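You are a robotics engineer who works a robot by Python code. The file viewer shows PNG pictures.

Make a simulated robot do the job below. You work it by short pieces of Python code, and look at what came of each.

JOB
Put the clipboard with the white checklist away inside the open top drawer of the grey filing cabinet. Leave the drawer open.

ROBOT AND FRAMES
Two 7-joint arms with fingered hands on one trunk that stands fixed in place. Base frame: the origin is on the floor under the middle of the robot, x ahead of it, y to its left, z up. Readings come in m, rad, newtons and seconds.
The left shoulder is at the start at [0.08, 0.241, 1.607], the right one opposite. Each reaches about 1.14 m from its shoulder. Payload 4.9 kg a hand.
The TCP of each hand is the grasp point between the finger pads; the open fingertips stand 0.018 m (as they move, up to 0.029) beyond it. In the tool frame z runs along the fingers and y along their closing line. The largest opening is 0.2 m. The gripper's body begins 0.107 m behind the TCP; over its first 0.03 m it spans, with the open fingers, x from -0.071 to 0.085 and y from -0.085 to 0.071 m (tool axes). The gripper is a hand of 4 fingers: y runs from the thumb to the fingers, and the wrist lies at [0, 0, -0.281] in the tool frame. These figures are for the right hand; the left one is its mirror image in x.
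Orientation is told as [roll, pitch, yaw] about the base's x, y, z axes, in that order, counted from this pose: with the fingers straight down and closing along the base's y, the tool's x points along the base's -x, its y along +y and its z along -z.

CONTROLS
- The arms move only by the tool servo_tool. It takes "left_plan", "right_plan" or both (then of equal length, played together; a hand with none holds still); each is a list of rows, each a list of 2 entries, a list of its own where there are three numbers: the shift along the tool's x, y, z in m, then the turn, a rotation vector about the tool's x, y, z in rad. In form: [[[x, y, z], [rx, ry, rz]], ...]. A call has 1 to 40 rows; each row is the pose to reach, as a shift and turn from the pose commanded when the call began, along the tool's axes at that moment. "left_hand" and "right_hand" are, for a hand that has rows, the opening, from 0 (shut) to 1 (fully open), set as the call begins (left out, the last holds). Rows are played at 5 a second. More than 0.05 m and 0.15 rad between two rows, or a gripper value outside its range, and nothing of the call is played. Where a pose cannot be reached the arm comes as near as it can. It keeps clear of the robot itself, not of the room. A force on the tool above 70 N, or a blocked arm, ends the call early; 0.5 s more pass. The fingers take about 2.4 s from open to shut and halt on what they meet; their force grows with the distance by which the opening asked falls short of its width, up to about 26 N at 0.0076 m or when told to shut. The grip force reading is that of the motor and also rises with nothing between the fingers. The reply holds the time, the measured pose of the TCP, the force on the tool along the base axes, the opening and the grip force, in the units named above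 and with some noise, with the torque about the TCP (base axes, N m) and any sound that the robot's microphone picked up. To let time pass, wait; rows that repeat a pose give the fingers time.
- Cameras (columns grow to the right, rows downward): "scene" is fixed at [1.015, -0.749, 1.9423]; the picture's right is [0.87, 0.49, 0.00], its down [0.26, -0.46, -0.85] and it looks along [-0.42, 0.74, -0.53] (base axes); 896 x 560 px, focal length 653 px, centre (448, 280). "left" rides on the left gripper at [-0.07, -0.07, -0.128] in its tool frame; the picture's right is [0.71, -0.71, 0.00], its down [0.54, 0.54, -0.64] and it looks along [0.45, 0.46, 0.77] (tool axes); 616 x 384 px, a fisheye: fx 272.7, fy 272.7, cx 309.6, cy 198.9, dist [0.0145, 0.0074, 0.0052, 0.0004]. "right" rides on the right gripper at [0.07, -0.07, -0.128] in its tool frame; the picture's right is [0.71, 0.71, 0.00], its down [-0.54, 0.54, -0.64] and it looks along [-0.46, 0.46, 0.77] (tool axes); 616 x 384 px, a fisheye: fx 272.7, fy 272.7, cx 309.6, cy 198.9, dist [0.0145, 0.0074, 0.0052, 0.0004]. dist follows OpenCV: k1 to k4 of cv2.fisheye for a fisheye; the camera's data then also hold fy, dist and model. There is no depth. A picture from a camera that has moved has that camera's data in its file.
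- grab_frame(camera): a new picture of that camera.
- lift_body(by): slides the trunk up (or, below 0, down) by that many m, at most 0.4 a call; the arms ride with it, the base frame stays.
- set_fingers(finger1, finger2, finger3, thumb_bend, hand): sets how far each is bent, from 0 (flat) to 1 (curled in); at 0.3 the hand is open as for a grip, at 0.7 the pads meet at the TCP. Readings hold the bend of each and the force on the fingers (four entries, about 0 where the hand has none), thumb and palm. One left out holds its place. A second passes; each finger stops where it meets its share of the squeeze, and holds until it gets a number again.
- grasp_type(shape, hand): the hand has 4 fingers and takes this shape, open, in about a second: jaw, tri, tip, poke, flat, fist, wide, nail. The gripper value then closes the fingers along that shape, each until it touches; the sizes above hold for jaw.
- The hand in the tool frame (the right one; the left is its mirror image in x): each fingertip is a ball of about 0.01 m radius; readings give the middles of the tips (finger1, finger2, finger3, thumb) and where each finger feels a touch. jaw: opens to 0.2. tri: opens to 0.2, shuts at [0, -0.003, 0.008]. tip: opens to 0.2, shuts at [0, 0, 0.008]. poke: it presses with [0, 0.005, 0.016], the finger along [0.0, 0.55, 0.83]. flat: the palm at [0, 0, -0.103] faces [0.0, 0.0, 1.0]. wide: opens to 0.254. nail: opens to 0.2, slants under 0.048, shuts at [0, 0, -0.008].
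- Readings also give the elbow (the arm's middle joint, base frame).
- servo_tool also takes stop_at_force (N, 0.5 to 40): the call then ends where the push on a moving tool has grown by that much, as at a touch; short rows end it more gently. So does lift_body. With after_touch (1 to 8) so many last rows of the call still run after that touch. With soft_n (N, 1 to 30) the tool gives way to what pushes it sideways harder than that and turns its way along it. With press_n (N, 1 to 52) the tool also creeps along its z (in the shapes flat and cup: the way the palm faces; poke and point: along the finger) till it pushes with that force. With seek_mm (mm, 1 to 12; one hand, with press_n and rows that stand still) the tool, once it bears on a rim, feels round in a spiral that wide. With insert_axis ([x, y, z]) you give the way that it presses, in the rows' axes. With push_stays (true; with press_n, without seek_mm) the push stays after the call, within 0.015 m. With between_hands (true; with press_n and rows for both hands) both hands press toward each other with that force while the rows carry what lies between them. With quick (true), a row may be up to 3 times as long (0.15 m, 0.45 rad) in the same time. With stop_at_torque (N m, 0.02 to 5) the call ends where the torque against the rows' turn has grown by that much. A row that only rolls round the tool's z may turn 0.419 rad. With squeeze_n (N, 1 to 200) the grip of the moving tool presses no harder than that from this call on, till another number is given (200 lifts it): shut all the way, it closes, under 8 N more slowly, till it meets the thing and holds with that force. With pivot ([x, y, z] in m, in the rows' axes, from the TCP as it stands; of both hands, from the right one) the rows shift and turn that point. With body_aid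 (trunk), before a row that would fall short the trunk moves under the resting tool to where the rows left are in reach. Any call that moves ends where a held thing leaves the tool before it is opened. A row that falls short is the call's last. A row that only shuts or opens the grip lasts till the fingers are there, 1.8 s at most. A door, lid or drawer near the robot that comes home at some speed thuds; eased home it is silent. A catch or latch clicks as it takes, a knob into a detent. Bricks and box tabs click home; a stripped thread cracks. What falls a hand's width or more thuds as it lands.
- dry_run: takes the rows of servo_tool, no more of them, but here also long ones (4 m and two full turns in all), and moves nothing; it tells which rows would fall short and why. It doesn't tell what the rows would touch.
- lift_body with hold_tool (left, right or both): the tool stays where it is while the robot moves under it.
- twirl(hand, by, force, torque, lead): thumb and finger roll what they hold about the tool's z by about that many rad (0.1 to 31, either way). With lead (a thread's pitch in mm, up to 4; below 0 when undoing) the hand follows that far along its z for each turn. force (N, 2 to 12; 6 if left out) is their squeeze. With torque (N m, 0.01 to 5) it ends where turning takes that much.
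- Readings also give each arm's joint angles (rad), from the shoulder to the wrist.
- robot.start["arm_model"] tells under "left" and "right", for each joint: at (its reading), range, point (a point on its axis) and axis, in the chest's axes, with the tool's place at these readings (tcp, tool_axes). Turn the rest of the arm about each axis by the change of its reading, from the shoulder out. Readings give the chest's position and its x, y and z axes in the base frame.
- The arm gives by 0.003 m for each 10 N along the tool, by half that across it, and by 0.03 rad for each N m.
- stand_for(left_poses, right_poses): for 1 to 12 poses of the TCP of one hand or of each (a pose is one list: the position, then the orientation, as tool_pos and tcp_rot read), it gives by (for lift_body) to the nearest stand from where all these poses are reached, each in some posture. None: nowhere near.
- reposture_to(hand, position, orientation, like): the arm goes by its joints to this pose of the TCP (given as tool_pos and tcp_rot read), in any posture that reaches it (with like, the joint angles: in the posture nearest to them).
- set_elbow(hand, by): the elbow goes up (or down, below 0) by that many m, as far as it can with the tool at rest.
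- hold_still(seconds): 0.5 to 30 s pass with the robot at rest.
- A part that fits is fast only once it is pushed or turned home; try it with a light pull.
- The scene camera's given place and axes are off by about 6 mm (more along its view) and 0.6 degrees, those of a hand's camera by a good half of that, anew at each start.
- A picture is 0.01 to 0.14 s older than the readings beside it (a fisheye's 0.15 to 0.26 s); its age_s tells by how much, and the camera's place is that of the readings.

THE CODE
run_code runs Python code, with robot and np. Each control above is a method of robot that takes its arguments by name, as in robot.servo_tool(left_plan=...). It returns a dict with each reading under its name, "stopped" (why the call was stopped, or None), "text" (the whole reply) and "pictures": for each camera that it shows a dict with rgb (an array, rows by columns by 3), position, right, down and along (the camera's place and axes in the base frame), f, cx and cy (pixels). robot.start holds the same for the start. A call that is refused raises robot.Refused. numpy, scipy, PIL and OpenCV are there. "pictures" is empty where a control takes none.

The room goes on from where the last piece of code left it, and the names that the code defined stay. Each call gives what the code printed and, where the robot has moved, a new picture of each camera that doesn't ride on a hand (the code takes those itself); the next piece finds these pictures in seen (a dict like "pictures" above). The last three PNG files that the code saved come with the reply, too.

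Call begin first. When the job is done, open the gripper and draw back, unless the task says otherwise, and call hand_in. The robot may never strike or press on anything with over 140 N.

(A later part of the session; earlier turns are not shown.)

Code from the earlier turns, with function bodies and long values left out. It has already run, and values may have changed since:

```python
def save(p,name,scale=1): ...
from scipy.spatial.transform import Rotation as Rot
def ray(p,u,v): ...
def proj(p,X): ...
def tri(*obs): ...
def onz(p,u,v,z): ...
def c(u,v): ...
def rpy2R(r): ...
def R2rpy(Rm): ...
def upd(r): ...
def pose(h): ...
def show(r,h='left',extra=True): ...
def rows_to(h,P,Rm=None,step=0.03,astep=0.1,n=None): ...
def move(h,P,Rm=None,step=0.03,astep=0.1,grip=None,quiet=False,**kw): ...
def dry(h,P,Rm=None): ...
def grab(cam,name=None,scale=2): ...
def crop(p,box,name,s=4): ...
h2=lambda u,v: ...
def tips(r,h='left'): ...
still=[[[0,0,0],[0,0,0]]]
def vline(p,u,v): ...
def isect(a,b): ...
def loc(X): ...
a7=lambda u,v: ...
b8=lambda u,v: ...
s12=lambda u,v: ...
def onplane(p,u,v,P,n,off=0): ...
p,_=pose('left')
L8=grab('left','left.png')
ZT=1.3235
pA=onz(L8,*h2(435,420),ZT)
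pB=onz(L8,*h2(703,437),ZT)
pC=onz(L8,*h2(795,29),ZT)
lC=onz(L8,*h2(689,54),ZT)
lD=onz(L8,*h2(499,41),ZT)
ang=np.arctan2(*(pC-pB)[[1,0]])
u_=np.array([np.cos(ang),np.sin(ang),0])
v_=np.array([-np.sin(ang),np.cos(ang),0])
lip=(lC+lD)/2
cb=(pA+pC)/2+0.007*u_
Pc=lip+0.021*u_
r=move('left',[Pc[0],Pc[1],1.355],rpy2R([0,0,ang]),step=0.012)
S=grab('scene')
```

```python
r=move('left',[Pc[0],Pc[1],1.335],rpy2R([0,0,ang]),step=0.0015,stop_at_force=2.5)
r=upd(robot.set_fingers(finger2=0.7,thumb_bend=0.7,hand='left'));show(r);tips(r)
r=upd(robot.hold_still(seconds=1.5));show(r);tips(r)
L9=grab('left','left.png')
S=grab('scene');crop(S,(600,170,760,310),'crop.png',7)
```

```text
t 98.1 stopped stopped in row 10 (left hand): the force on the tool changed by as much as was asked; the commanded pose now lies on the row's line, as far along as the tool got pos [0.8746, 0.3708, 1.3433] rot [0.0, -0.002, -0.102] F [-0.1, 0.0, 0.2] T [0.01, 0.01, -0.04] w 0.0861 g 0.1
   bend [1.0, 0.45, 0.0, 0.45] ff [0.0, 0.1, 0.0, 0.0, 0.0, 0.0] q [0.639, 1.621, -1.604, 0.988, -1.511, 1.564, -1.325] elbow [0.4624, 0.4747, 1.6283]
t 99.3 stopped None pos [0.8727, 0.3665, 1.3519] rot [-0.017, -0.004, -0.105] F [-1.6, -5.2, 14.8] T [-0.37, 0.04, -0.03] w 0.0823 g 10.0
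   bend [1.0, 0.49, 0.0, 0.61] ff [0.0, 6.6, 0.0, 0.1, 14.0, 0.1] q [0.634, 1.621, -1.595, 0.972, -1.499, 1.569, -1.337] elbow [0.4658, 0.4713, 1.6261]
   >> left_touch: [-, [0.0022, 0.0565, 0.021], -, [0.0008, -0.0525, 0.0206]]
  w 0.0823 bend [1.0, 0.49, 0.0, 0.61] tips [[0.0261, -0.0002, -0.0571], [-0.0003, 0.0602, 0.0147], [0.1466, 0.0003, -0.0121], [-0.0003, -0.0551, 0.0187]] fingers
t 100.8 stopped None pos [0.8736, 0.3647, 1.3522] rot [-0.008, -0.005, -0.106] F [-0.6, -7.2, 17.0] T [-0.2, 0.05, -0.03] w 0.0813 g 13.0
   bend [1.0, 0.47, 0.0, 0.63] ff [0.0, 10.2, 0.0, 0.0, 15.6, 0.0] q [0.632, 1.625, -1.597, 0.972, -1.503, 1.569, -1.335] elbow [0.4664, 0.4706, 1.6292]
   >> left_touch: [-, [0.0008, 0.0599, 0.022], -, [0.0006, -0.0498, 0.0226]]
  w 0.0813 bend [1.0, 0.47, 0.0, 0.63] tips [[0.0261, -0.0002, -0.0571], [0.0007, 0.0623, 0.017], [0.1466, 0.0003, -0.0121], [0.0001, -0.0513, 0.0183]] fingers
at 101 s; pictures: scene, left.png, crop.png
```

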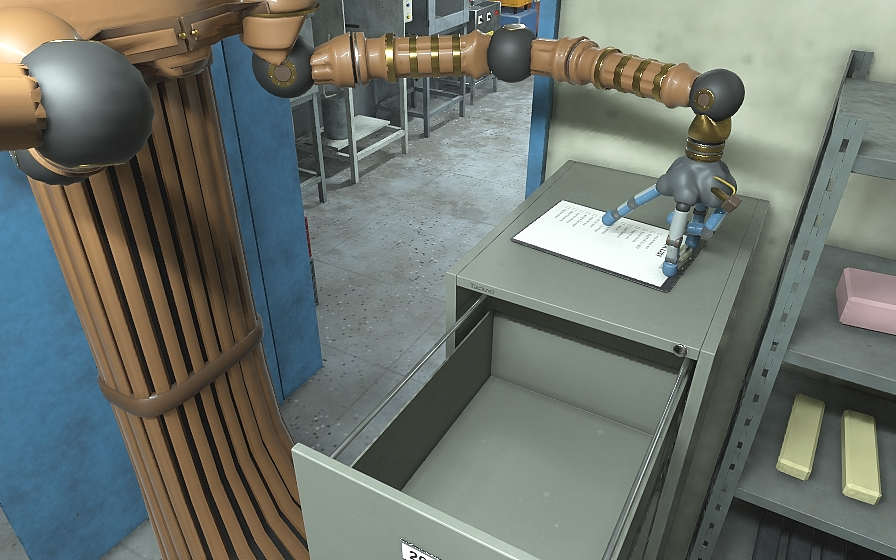

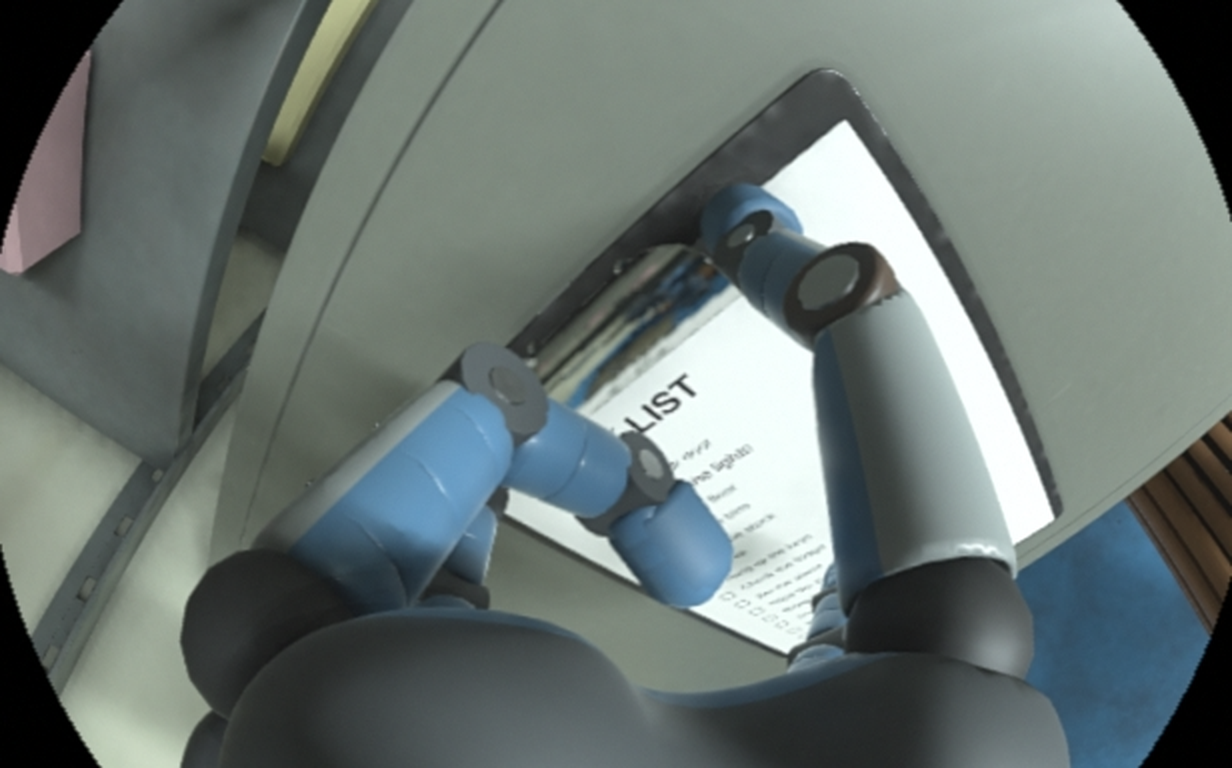

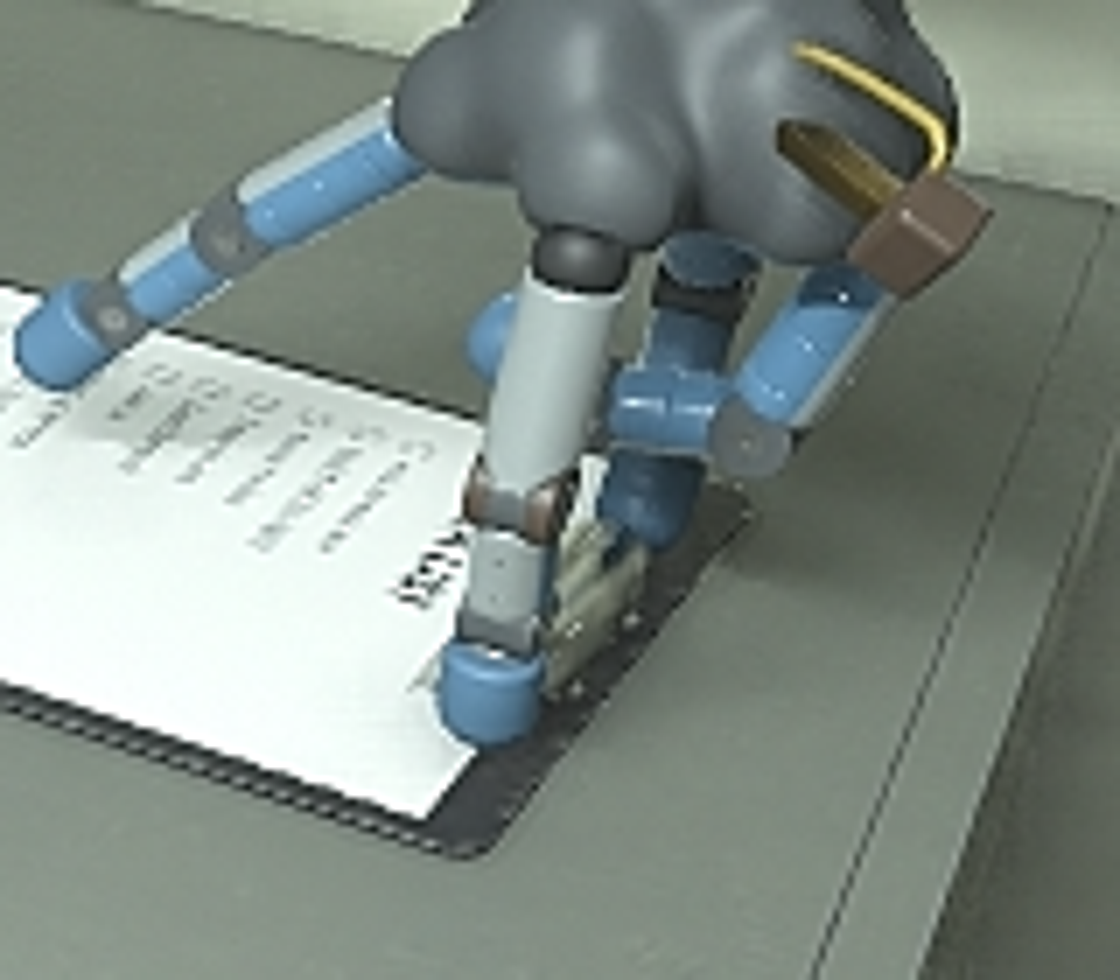

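```python
def rel(h,d,n,hold=0,**kw):
    p,Rm=pose(h); dt=Rm.T@np.array(d,float)
    rows=[[(dt*i/n).tolist(),[0,0,0]] for i in range(1,n+1)]; rows+= [rows[-1]]*hold
    r=upd(robot.servo_tool(**{h+'_plan':rows},**kw)); show(r,h); print('   mean',r.get(h+'_mean force')); tips(r,h); return r
r=rel('left',[0,0,0.008],4,3)
r=rel('left',[0,0,0.008],4,3)
r=rel('left',[0,0,0.008],4,3)
L9=grab('left','left.png')
S=grab('scene');crop(S,(600,170,760,310),'crop.png',7)
```

```text
t 102.2 stopped None pos [0.8749, 0.3694, 1.355] rot [0.002, -0.004, -0.102] F [-0.4, -2.2, 4.0] T [0.0, 0.03, 0.1] w 0.0795 g 7.9
   bend [1.0, 0.45, 0.0, 0.66] ff [0.0, 7.0, 0.0, 0.1, 9.1, 0.0] q [0.635, 1.63, -1.599, 0.984, -1.506, 1.573, -1.325] elbow [0.4639, 0.4728, 1.6319]
   >> left_touch: [-, [0.0012, 0.0597, 0.0184], -, [-0.0001, -0.0408, 0.0196]]
   mean [0.26, -2.25, 3.59]
  w 0.0795 bend [1.0, 0.45, 0.0, 0.66] tips [[0.0261, -0.0002, -0.0571], [0.0012, 0.0659, 0.0172], [0.1466, 0.0003, -0.0121], [-0.0003, -0.0471, 0.0196]] fingers
t 104.1 stopped None pos [0.8727, 0.3705, 1.3598] rot [0.004, -0.001, -0.098] F [-0.5, 0.2, -1.9] T [0.03, 0.0, 0.03] w 0.079 g 7.4
   bend [1.0, 0.45, 0.0, 0.66] ff [0.1, 7.5, 0.1, 0.0, 7.7, 0.0] q [0.639, 1.639, -1.599, 0.99, -1.504, 1.581, -1.319] elbow [0.4646, 0.4734, 1.635]
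   >> left_touch: [-, [0.0006, 0.06, 0.0194], -, [0.0002, -0.0384, 0.0198]]
   mean [-0.2, 0.05, -1.4]
  w 0.079 bend [1.0, 0.45, 0.0, 0.66] tips [[0.0261, -0.0002, -0.0571], [0.0005, 0.0685, 0.0188], [0.1466, 0.0003, -0.0121], [0.0006, -0.0459, 0.0198]] fingers
t 105.6 stopped None pos [0.873, 0.3703, 1.3675] rot [0.004, -0.001, -0.098] F [0.0, 0.2, -1.5] T [0.01, -0.01, 0.01] w 0.079 g 7.8
   bend [1.0, 0.45, 0.0, 0.66] ff [0.0, 7.7, 0.1, 0.0, 7.8, 0.0] q [0.639, 1.648, -1.593, 0.99, -1.499, 1.59, -1.321] elbow [0.4618, 0.4724, 1.6412]
   >> left_touch: [-, [0.0013, 0.0619, 0.0186], -, [0.0006, -0.0386, 0.02]]
   mean [0.13, -0.06, -1.31]
  w 0.079 bend [1.0, 0.45, 0.0, 0.66] tips [[0.0261, -0.0002, -0.0571], [0.0005, 0.0685, 0.0188], [0.1466, 0.0003, -0.0121], [0.0006, -0.0459, 0.0198]] fingers
at 106 s; pictures: scene, left.png, crop.png
```

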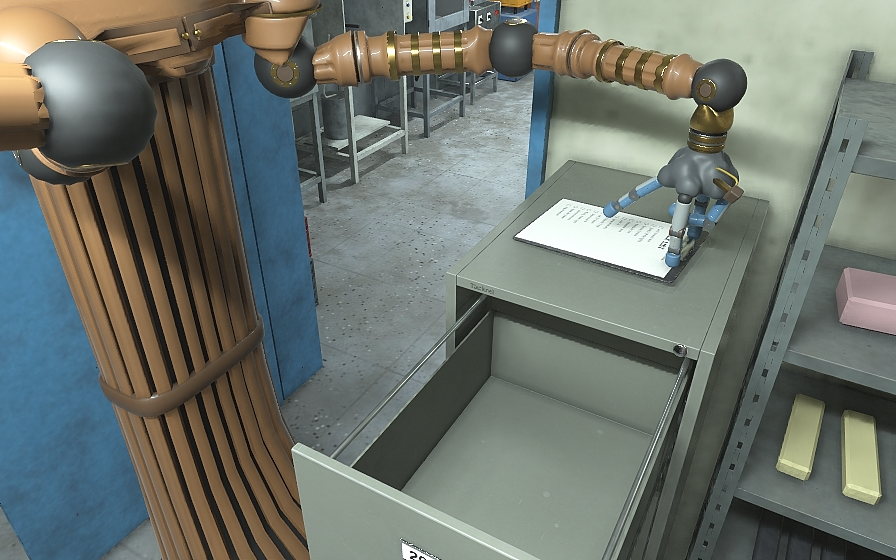

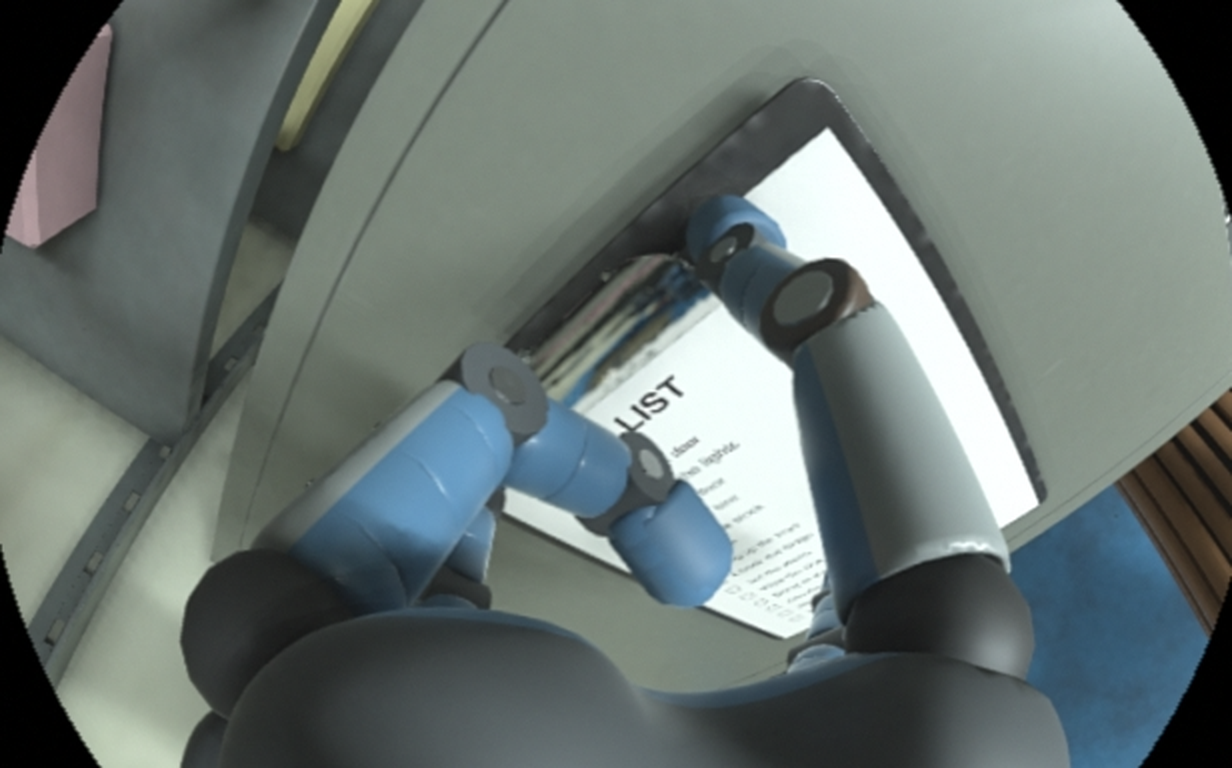

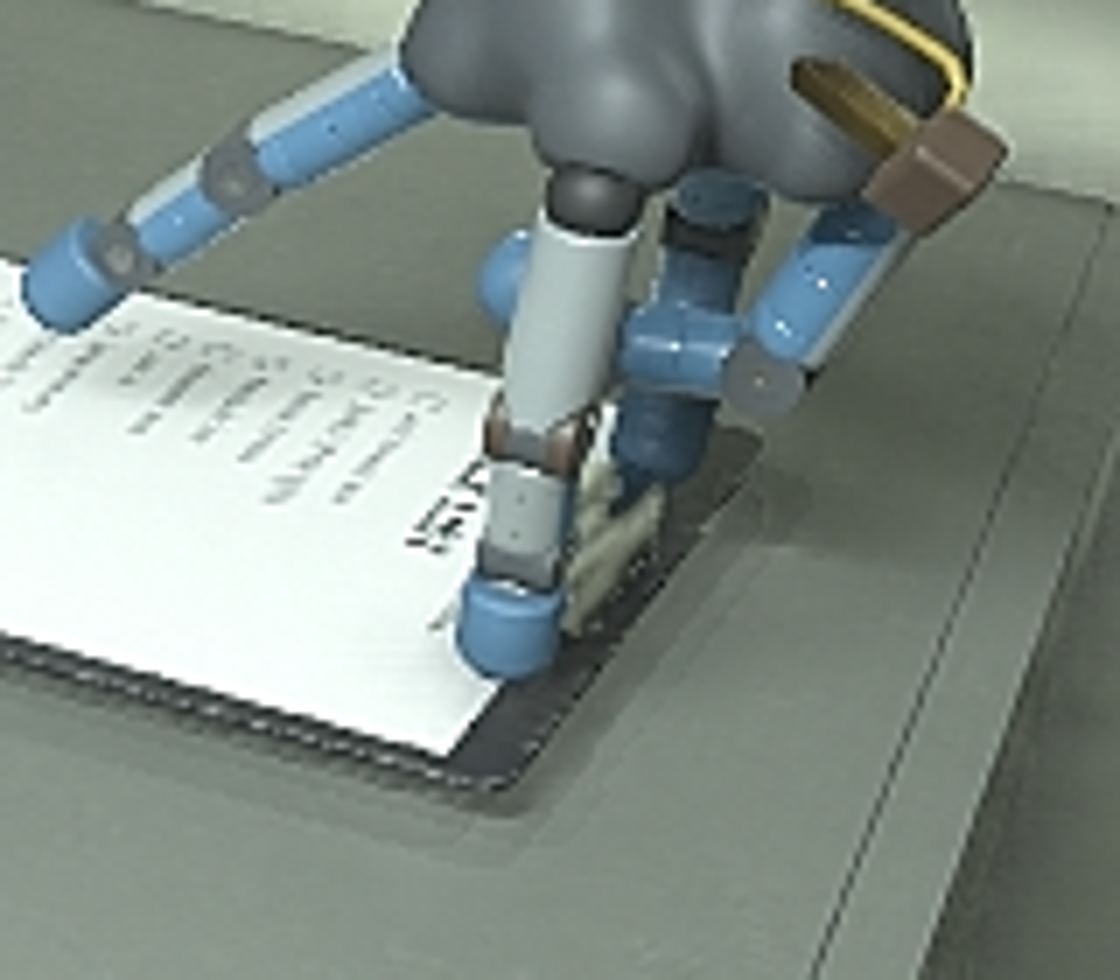

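```python
def path_rows(h,poses):
    p0,R0_=pose(h)
    return [[(R0_.T@(np.array(P)-p0)).tolist(),Rot.from_matrix(R0_.T@Rm).as_rotvec().tolist()] for P,Rm in poses]
def play(h,poses,hold=0,quiet=False,**kw):
    rows=path_rows(h,poses); rows+=[rows[-1]]*hold
    r=upd(robot.servo_tool(**{h+'_plan':rows},**kw))
    if not quiet: show(r,h); print('   mean',r.get(h+'_mean force')); tips(r,h)
    return r
def dryp(h,poses):
    r=robot.dry_run(**{h+'_plan':path_rows(h,poses)}); print(r['text']); return r
p,Rm=pose('left'); y0=R2rpy(Rm)[2]
cA=p[:2]-0.14*np.array([np.cos(y0),np.sin(y0)]); cB=np.array([0.725,0.37])
poses=[]
N=36
for i in range(1,N+1):
    s=i/N; s=s*s*(3-2*s)*0.5+0.5*s
    yw=y0+(-np.pi/2-y0)*s; cc=cA+(cB-cA)*s
    poses.append((np.r_[cc+0.14*np.array([np.cos(yw),np.sin(yw)]),1.364],rpy2R([0,0,yw])))
d=dryp('left',poses)
if 'every row is in reach' in d['text']:
    r=play('left',poses,hold=3)
    L10=grab('left','left.png')
```

```text
every row is in reach
left fingertips at the last pose, as now bent (base frame): [[0.725, 0.257, 1.423], [0.793, 0.231, 1.346], [0.725, 0.376, 1.377], [0.679, 0.23, 1.345]]
t 113.5 stopped None pos [0.725, 0.2298, 1.3658] rot [0.0, 0.002, -1.572] F [-0.5, -0.1, -1.2] T [-0.02, -0.04, 0.08] w 0.0789 g 8.4
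   bend [1.0, 0.45, 0.0, 0.66] ff [0.0, 7.4, 0.0, 0.0, 7.7, 0.1] q [0.782, 1.649, -1.552, 1.672, -1.496, 1.58, -2.253] elbow [0.4249, 0.5278, 1.6406]
   >> left_touch: [-, [0.0006, 0.0613, 0.0197], -, [-0.0002, -0.0395, 0.0196]]
   mean [-0.24, -0.06, -1.13]
  w 0.0789 bend [1.0, 0.45, 0.0, 0.66] tips [[0.0261, -0.0002, -0.0571], [0.0014, 0.0683, 0.0187], [0.1466, 0.0003, -0.0121], [0.0006, -0.0459, 0.0198]] fingers
at 114 s; pictures: scene, left.png
```

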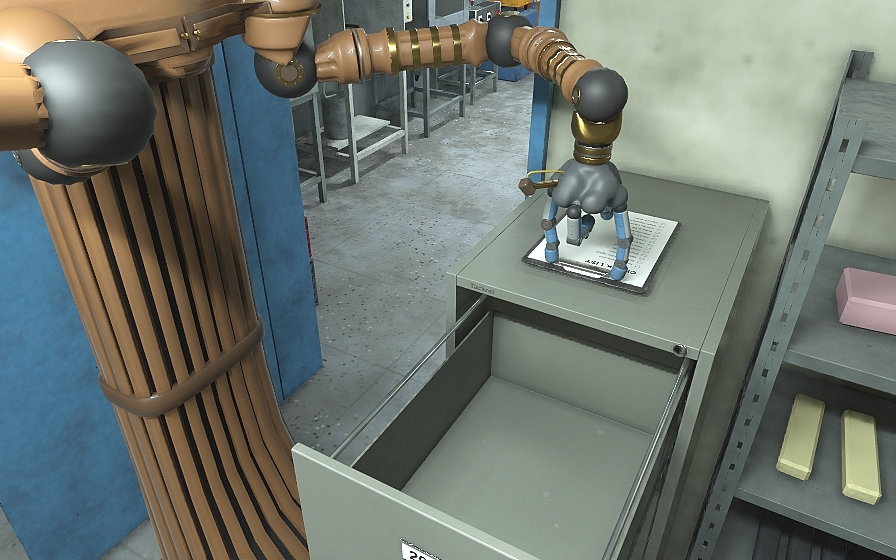

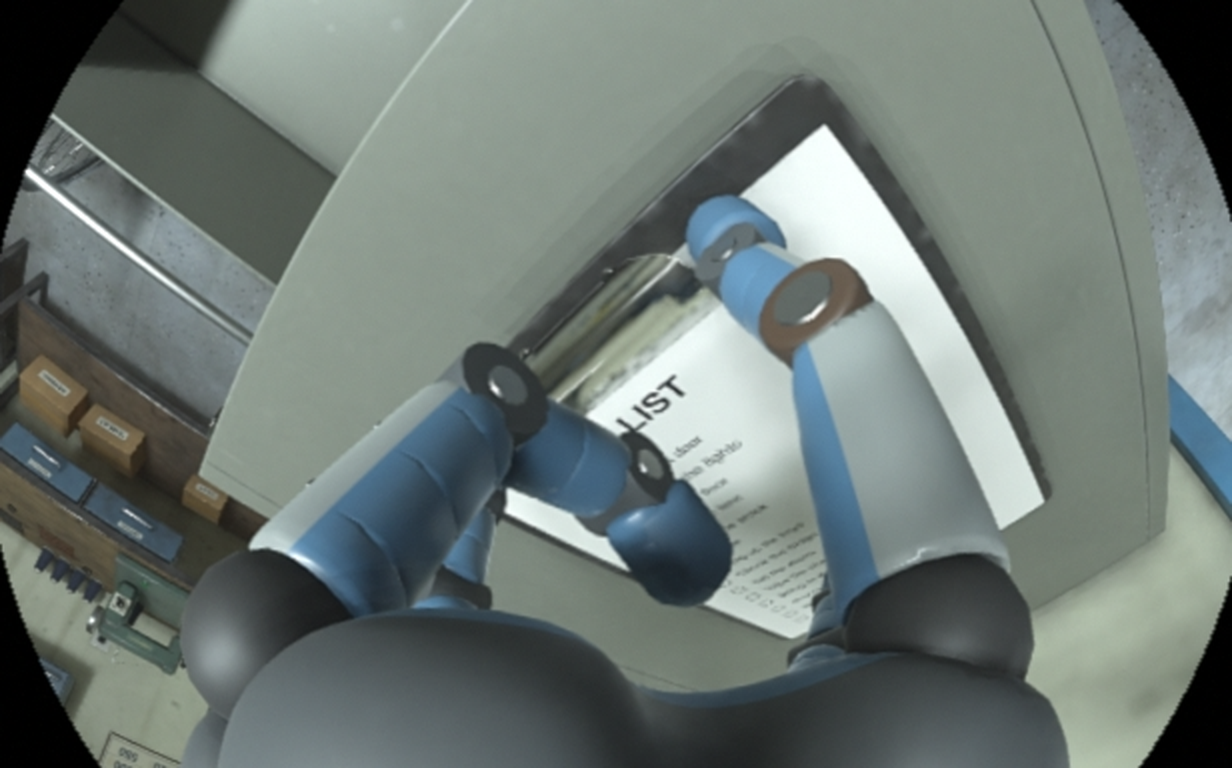

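```python
r=move('left',[0.725,0.23,1.354],rpy2R([0,0,-np.pi/2]),step=0.002)
r=upd(robot.set_fingers(finger2=0.38,thumb_bend=0.42,hand='left'));show(r);tips(r)
r=upd(robot.hold_still(seconds=1));show(r);tips(r)
r=move('left',[0.725,0.23,1.43],rpy2R([0,0,-np.pi/2]),step=0.012)
r=upd(robot.grasp_type(shape='tip',hand='left'));tips(r)
r=upd(robot.hold_still(seconds=1));tips(r)
L10=grab('left','left.png')
S=grab('scene');crop(S,(510,170,700,310),'crop.png',7)
```

```text
t 115.1 stopped None pos [0.7253, 0.2301, 1.3547] rot [0.0, 0.002, -1.575] F [1.4, 0.6, 0.1] T [0.02, -0.02, 0.04] w 0.0788 g 7.8
   bend [1.0, 0.45, 0.0, 0.66] ff [0.0, 8.2, 0.0, 0.0, 7.7, 0.1] q [0.782, 1.637, -1.564, 1.674, -1.51, 1.567, -2.253] elbow [0.4246, 0.5251, 1.6361]
   >> left_touch: [-, [0.0004, 0.0617, 0.0194], -, [-0.0005, -0.038, 0.0204]]
t 116.4 stopped None pos [0.7244, 0.23, 1.3532] rot [-0.002, 0.002, -1.577] F [-0.1, 0.6, 0.0] T [0.02, 0.03, -0.01] w 0.0867 g 0.1
   bend [1.0, 0.37, 0.0, 0.47] ff [0.1, 0.0, 0.0, 0.0, 0.0, 0.0] q [0.782, 1.635, -1.566, 1.674, -1.51, 1.567, -2.255] elbow [0.428, 0.5281, 1.6339]
  w 0.0867 bend [1.0, 0.37, 0.0, 0.47] tips [[0.0261, -0.0002, -0.0571], [-0.0001, 0.0915, 0.012], [0.1466, 0.0003, -0.0121], [-0.0001, -0.0719, 0.0103]] fingers
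t 117.4 stopped None pos [0.7244, 0.23, 1.3532] rot [-0.002, 0.002, -1.577] F [-0.9, 0.4, 0.2] T [-0.01, 0.0, 0.0] w 0.0911 g 0.0
   bend [1.0, 0.38, 0.0, 0.43] ff [0.0, 0.0, 0.1, 0.0, 0.1, 0.0] q [0.782, 1.635, -1.566, 1.674, -1.51, 1.567, -2.255] elbow [0.428, 0.5281, 1.6339]
  w 0.0911 bend [1.0, 0.38, 0.0, 0.43] tips [[0.0261, -0.0002, -0.0571], [0.0, 0.0894, 0.0083], [0.1466, 0.0003, -0.0121], [-0.0003, -0.0796, 0.0081]] fingers
t 119.7 stopped None pos [0.726, 0.232, 1.4301] rot [0.004, -0.006, -1.568] F [0.3, 0.0, -0.6] T [-0.01, 0.0, 0.0] w 0.0911 g 0.0
   bend [1.0, 0.38, 0.0, 0.43] ff [0.0, 0.0, 0.0, 0.0, 0.1, 0.0] q [0.784, 1.719, -1.482, 1.646, -1.417, 1.639, -2.264] elbow [0.4202, 0.5249, 1.6789]
  w 0.1952 bend [0.0, 0.3, 0.0, 0.32] tips [[-0.1413, -0.0003, -0.0078], [0.0007, 0.1097, 0.0076], [0.1466, 0.0003, -0.0121], [0.0004, -0.1093, 0.008]] tip
  w 0.1991 bend [0.0, 0.3, 0.0, 0.3] tips [[-0.1458, 0.0001, -0.0143], [0.0007, 0.1097, 0.0076], [0.1466, 0.0003, -0.0121], [0.0004, -0.1093, 0.008]] tip
at 122 s; pictures: scene, left.png, crop.png
```

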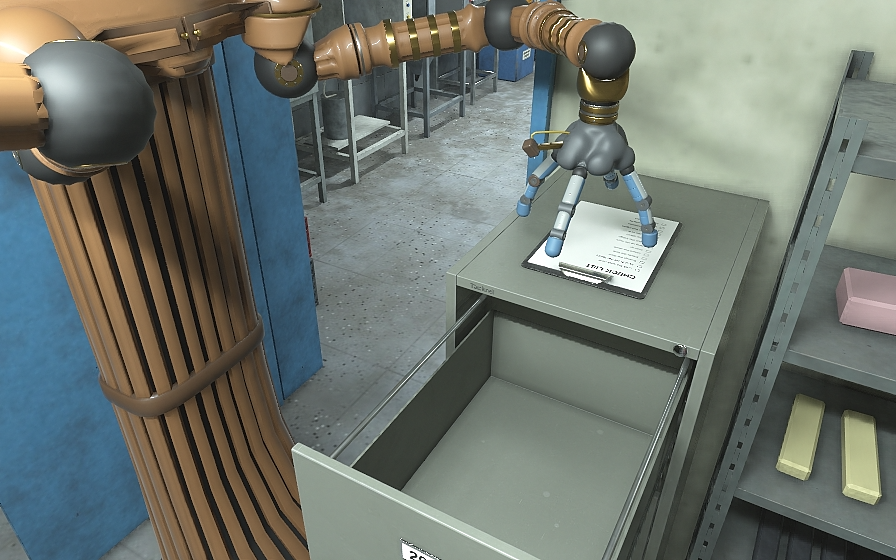

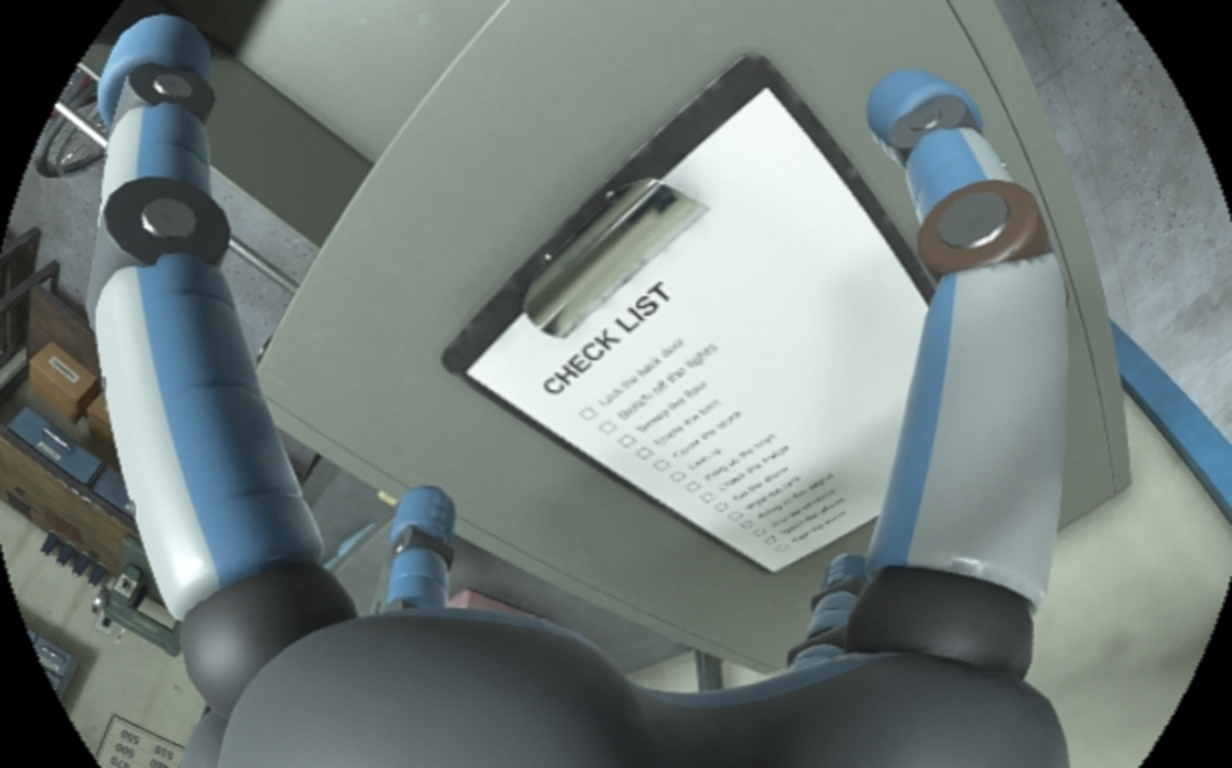

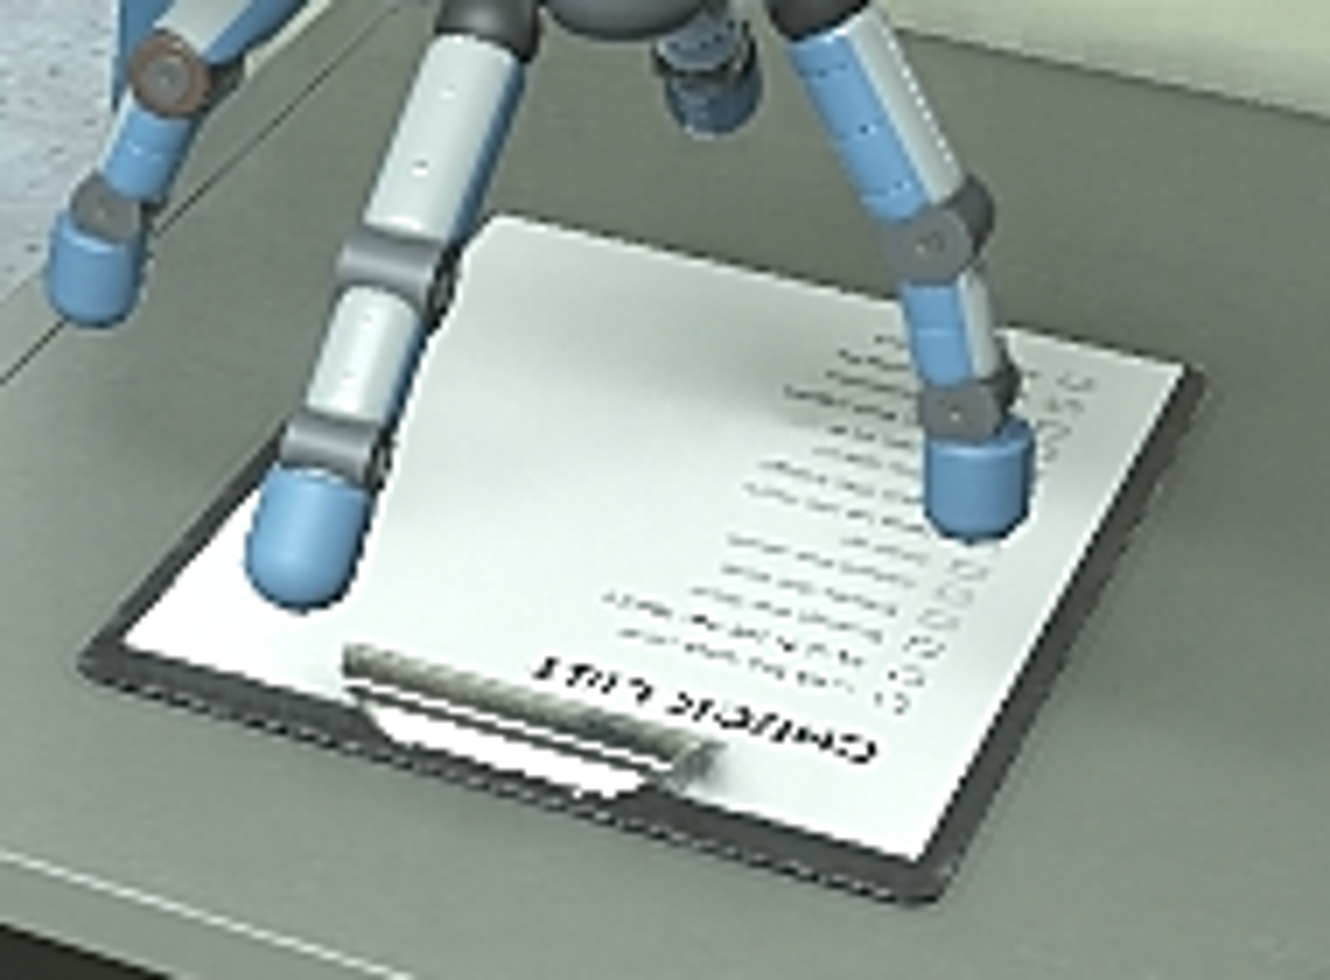

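```python
lC=onz(L10,*h2(709,207),ZT);lD=onz(L10,*h2(562,339),ZT);pC=onz(L10,*h2(766,88),ZT);pD=onz(L10,*h2(467,373),ZT);pA=onz(L10,*h2(772,571),ZT)
print(lC,lD,pC,pD,pA)
lip=(lC+lD)/2; ang=np.arctan2(*(pD-pC)[[1,0]])-np.pi/2; print(lip,np.degrees(ang),np.degrees(np.arctan2(*(pD-pA)[[1,0]])))
u_=np.array([np.cos(ang),np.sin(ang),0]); v_=np.array([-np.sin(ang),np.cos(ang),0])
Rg=rpy2R([0,0,ang])
r=upd(robot.servo_tool(left_plan=still*12,left_hand=0.05));tips(r)
for s in (-0.02,0.003,0.012,0.021,0.030):
    P=lip+s*u_
    move('left',[P[0],P[1],1.365],Rg,step=0.015,quiet=True)
    r=move('left',[P[0],P[1],1.338],Rg,step=0.001,stop_at_force=2,quiet=True)
    print(s,np.round((np.array(r['left_tool_pos'])-lip)@np.c_[u_,v_,[0,0,1]],4),r['left_force'],r.get('left_touch'),r['stopped'] is not None)
    p,_=pose('left'); move('left',[p[0],p[1],1.365],Rg,step=0.015,quiet=True)
```

```text
[0.687  0.2485 1.3235] [0.7879 0.2506 1.3235] [0.633  0.2233 1.3235] [0.8424 0.2276 1.3235] [0.8359 0.5196 1.3235]
[0.7374 0.2495 1.3235] -88.81682040938529 -88.72936803872545
  w 0.0094 bend [0.0, 0.68, 0.0, 0.68] tips [[-0.1458, 0.0001, -0.0143], [0.0002, 0.0146, 0.0082], [0.1466, 0.0003, -0.0121], [0.0, -0.0152, 0.0094]] tip
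-0.02 [-0.02   -0.002   0.0202] [0.4, 0.0, 0.5] None True
0.003 [0.0029 0.0003 0.034 ] [-0.6, 0.3, 1.6] [None, None, None, [0.0003, -0.0159, 0.0202]] True
0.012 [ 0.0124 -0.0023  0.0351] [0.3, 0.0, -0.5] None True
0.021 [ 0.0216 -0.0006  0.0343] [-0.8, 1.1, -0.4] None True
0.03 [0.0292 0.0007 0.0337] [-0.1, -0.3, 0.1] None True
at 152 s; pictures: scene
```

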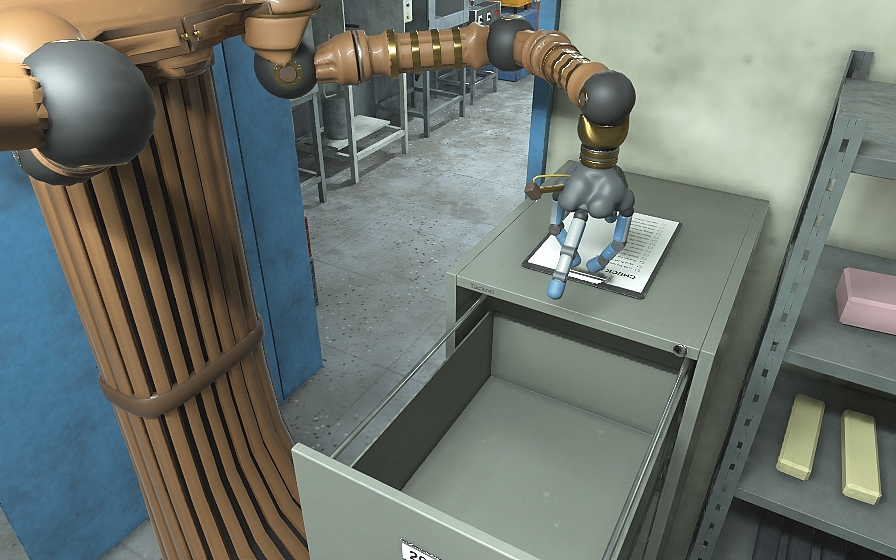

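```python
r=upd(robot.servo_tool(left_plan=still*8,left_hand=0.59));tips(r)
Pc=lip+0.015*u_
r=move('left',[Pc[0],Pc[1],1.352],Rg,step=0.008)
r=move('left',[Pc[0],Pc[1],1.337],Rg,step=0.001,stop_at_force=2.5)
r=upd(robot.servo_tool(left_plan=still*8,left_hand=0.0,press_n=2));show(r);tips(r)
r=upd(robot.hold_still(seconds=1));show(r);tips(r)
L11=grab('left','left.png')
S=grab('scene');crop(S,(510,170,700,310),'crop.png',7)
```

```text
w 0.1175 bend [0.0, 0.47, 0.0, 0.46] tips [[-0.1458, 0.0001, -0.0143], [0.0002, 0.0677, 0.009], [0.1466, 0.0003, -0.0121], [0.0001, -0.0686, 0.0075]] tip
t 155.8 stopped None pos [0.7388, 0.2342, 1.3513] rot [-0.003, 0.003, -1.552] F [-0.4, 0.8, -0.9] T [0.02, 0.0, 0.01] w 0.1175 g 0.1
   bend [0.0, 0.47, 0.0, 0.46] ff [0.0, 0.1, 0.0, 0.0, 0.0, 0.0] q [0.763, 1.627, -1.56, 1.618, -1.517, 1.58, -2.267] elbow [0.432, 0.5186, 1.6294]
t 158.5 stopped stopped in row 11 (left hand): the force on the tool changed by as much as was asked; the commanded pose now lies on the row's line, as far along as the tool got pos [0.7375, 0.234, 1.3437] rot [0.007, 0.001, -1.551] F [-0.3, -0.6, -0.3] T [0.0, 0.04, 0.04] w 0.1177 g 0.1
   bend [0.0, 0.46, 0.0, 0.46] ff [0.0, 0.0, 0.0, 0.0, 0.0, 0.1] q [0.771, 1.618, -1.569, 1.637, -1.532, 1.562, -2.257] elbow [0.4284, 0.5208, 1.6264]
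t 161.0 stopped None pos [0.7381, 0.2336, 1.3424] rot [0.005, -0.002, -1.554] F [-0.1, 0.2, 3.9] T [-0.01, 0.05, -0.02] w 0.095 g 25.8
   bend [0.25, 0.52, 0.24, 0.51] ff [0.0, 25.7, 0.0, 0.0, 27.6, 0.0] q [0.768, 1.616, -1.571, 1.63, -1.532, 1.562, -2.262] elbow [0.4295, 0.5219, 1.6246]
   >> left_touch: [-, [0.0001, 0.0493, 0.0083], -, [-0.0001, -0.0518, 0.0094]]
  w 0.095 bend [0.25, 0.52, 0.24, 0.51] tips [[-0.1177, 0.0001, 0.0048], [0.0004, 0.056, 0.0077], [0.1184, 0.0003, 0.0052], [0.0004, -0.0576, 0.0077]] tip
t 162.0 stopped None pos [0.7379, 0.2336, 1.3424] rot [0.005, -0.002, -1.554] F [-0.1, 1.4, 4.8] T [0.0, 0.05, 0.01] w 0.095 g 26.3
   bend [0.25, 0.52, 0.26, 0.51] ff [0.0, 26.2, 0.0, 0.0, 27.4, 0.1] q [0.77, 1.616, -1.569, 1.632, -1.532, 1.562, -2.26] elbow [0.4295, 0.5219, 1.6246]
   >> left_touch: [-, [-0.0001, 0.0503, 0.0086], -, [0.0001, -0.053, 0.0093]]
  w 0.095 bend [0.25, 0.52, 0.26, 0.51] tips [[-0.1156, 0.0005, 0.0063], [0.0004, 0.056, 0.0077], [0.1156, 0.0001, 0.006], [-0.0003, -0.0577, 0.0076]] tip
at 162 s; pictures: scene, left.png, crop.png
```

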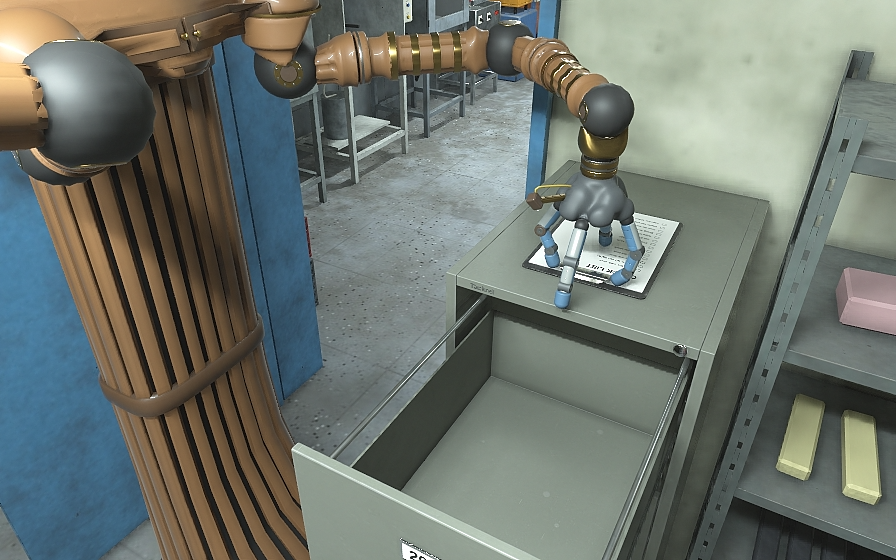

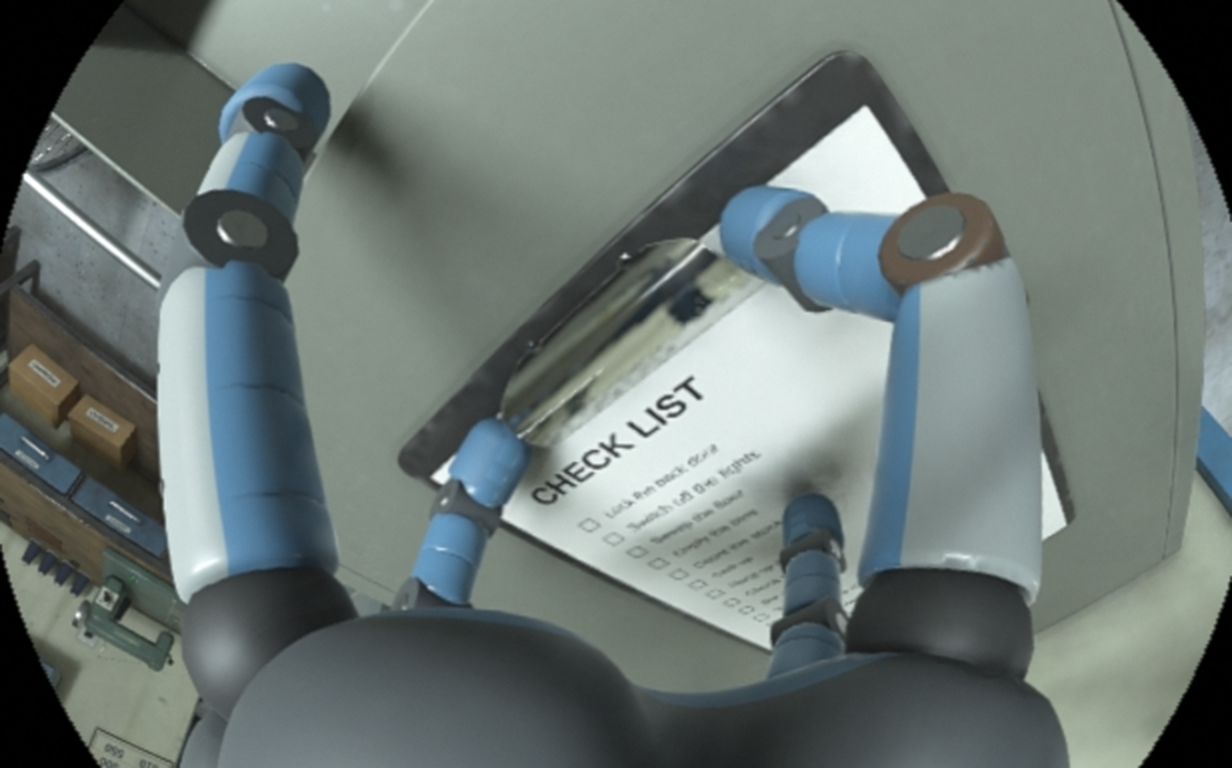

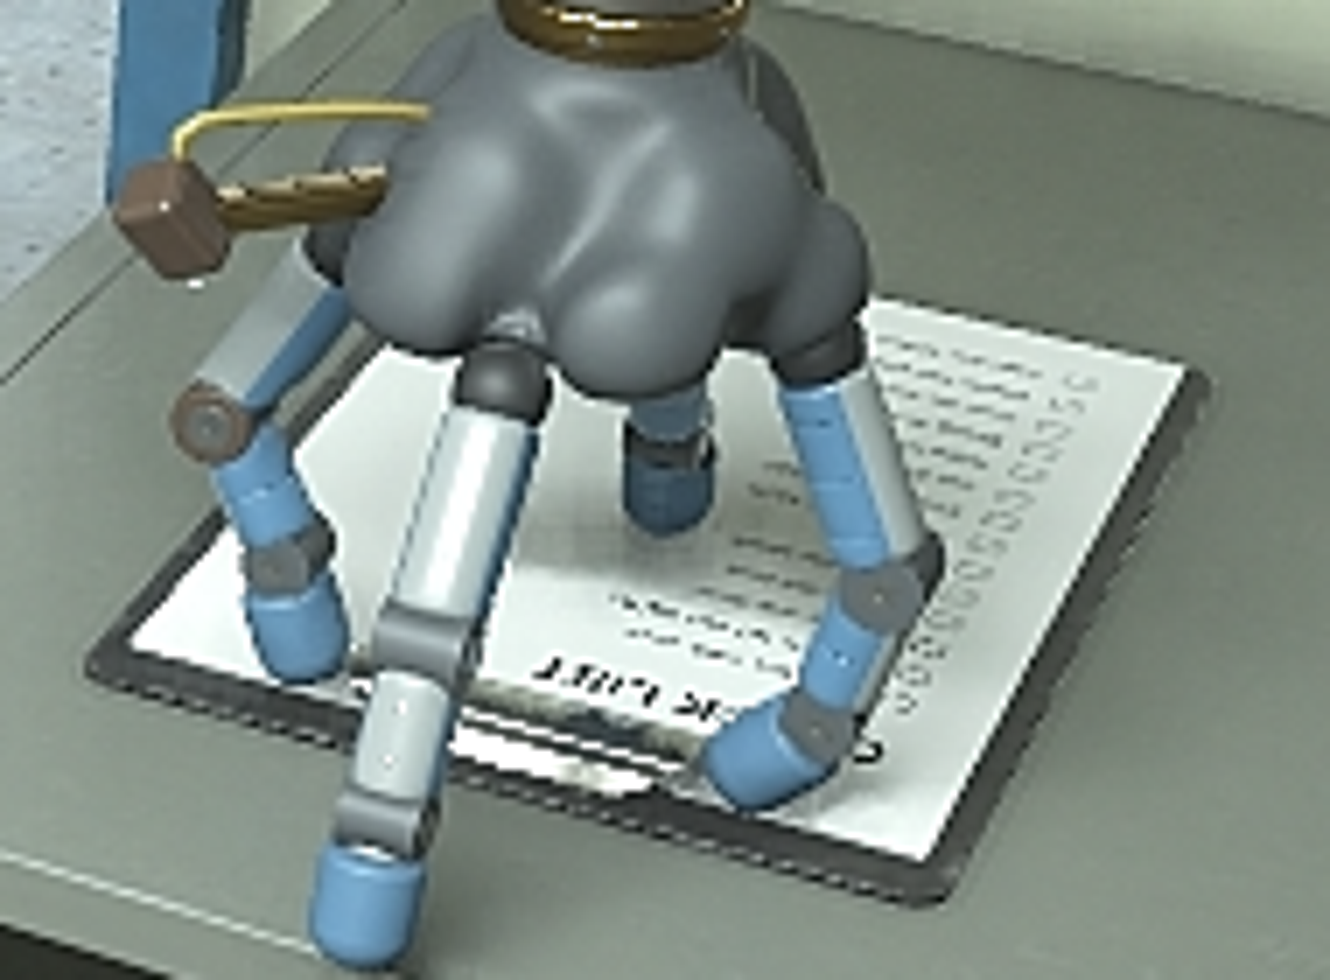

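```python
r=rel('left',[0,0,0.04],10,3)
r=upd(robot.hold_still(seconds=5));show(r);tips(r);print(r['left_mean force'])
L12=grab('left','left.png')
def HR(tilt): return Rot.from_euler('x',-np.radians(tilt)).as_matrix()@rpy2R([0,0,-np.pi/2])   # wrist leans toward +y
print(HR(45)[:,2])
for P,t in (([0.74,0.23,1.66],45),([0.74,0.02,1.66],45),([0.74,0.02,1.32],50),([0.74,-0.15,1.22],25),([0.74,-0.12,1.03],0)):
    print(P,t,robot.stand_for(left_poses=[list(P)+R2rpy(HR(t)).tolist()])['text'])
```

```text
t 164.6 stopped None pos [0.7386, 0.2338, 1.3812] rot [0.004, -0.004, -1.551] F [-0.4, -0.6, -2.6] T [-0.16, 0.08, 0.03] w 0.0949 g 26.1
   bend [0.25, 0.52, 0.26, 0.51] ff [0.0, 27.6, 0.0, 0.0, 28.6, 0.0] q [0.77, 1.66, -1.529, 1.623, -1.485, 1.599, -2.265] elbow [0.4287, 0.5241, 1.6462]
   >> left_touch: [-, [-0.0014, 0.0502, 0.0088], -, [-0.0015, -0.0527, 0.0097]]
   mean [-0.31, -0.06, -1.64]
  w 0.0949 bend [0.25, 0.52, 0.26, 0.51] tips [[-0.1156, 0.0005, 0.0063], [0.0004, 0.056, 0.0077], [0.1156, 0.0001, 0.006], [-0.0004, -0.0566, 0.0086]] tip
t 169.6 stopped None pos [0.7389, 0.2325, 1.3816] rot [0.005, 0.001, -1.545] F [-0.1, -0.6, -2.8] T [-0.1, 0.03, 0.01] w 0.095 g 26.7
   bend [0.26, 0.52, 0.27, 0.51] ff [0.0, 27.6, 0.1, 0.0, 28.6, 0.0] q [0.768, 1.662, -1.531, 1.625, -1.485, 1.6, -2.255] elbow [0.4275, 0.5186, 1.6471]
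   >> left_touch: [-, [-0.0002, 0.0511, 0.0092], -, [-0.0009, -0.0518, 0.0101]]
  w 0.095 bend [0.26, 0.52, 0.27, 0.51] tips [[-0.1146, -0.0002, 0.0059], [0.0006, 0.0562, 0.0083], [0.1151, -0.0001, 0.0053], [-0.0004, -0.0566, 0.0086]] tip
[0.01, -0.02, -1.94]
[ 0.     -0.7071 -0.7071]
[0.74, 0.23, 1.66] 45 by: 0.2
[0.74, 0.02, 1.66] 45 by: 0.1
[0.74, 0.02, 1.32] 50 by: 0.0
[0.74, -0.15, 1.22] 25 by: -0.1
[0.74, -0.12, 1.03] 0 by: -0.2
at 170 s; pictures: scene, left.png
```

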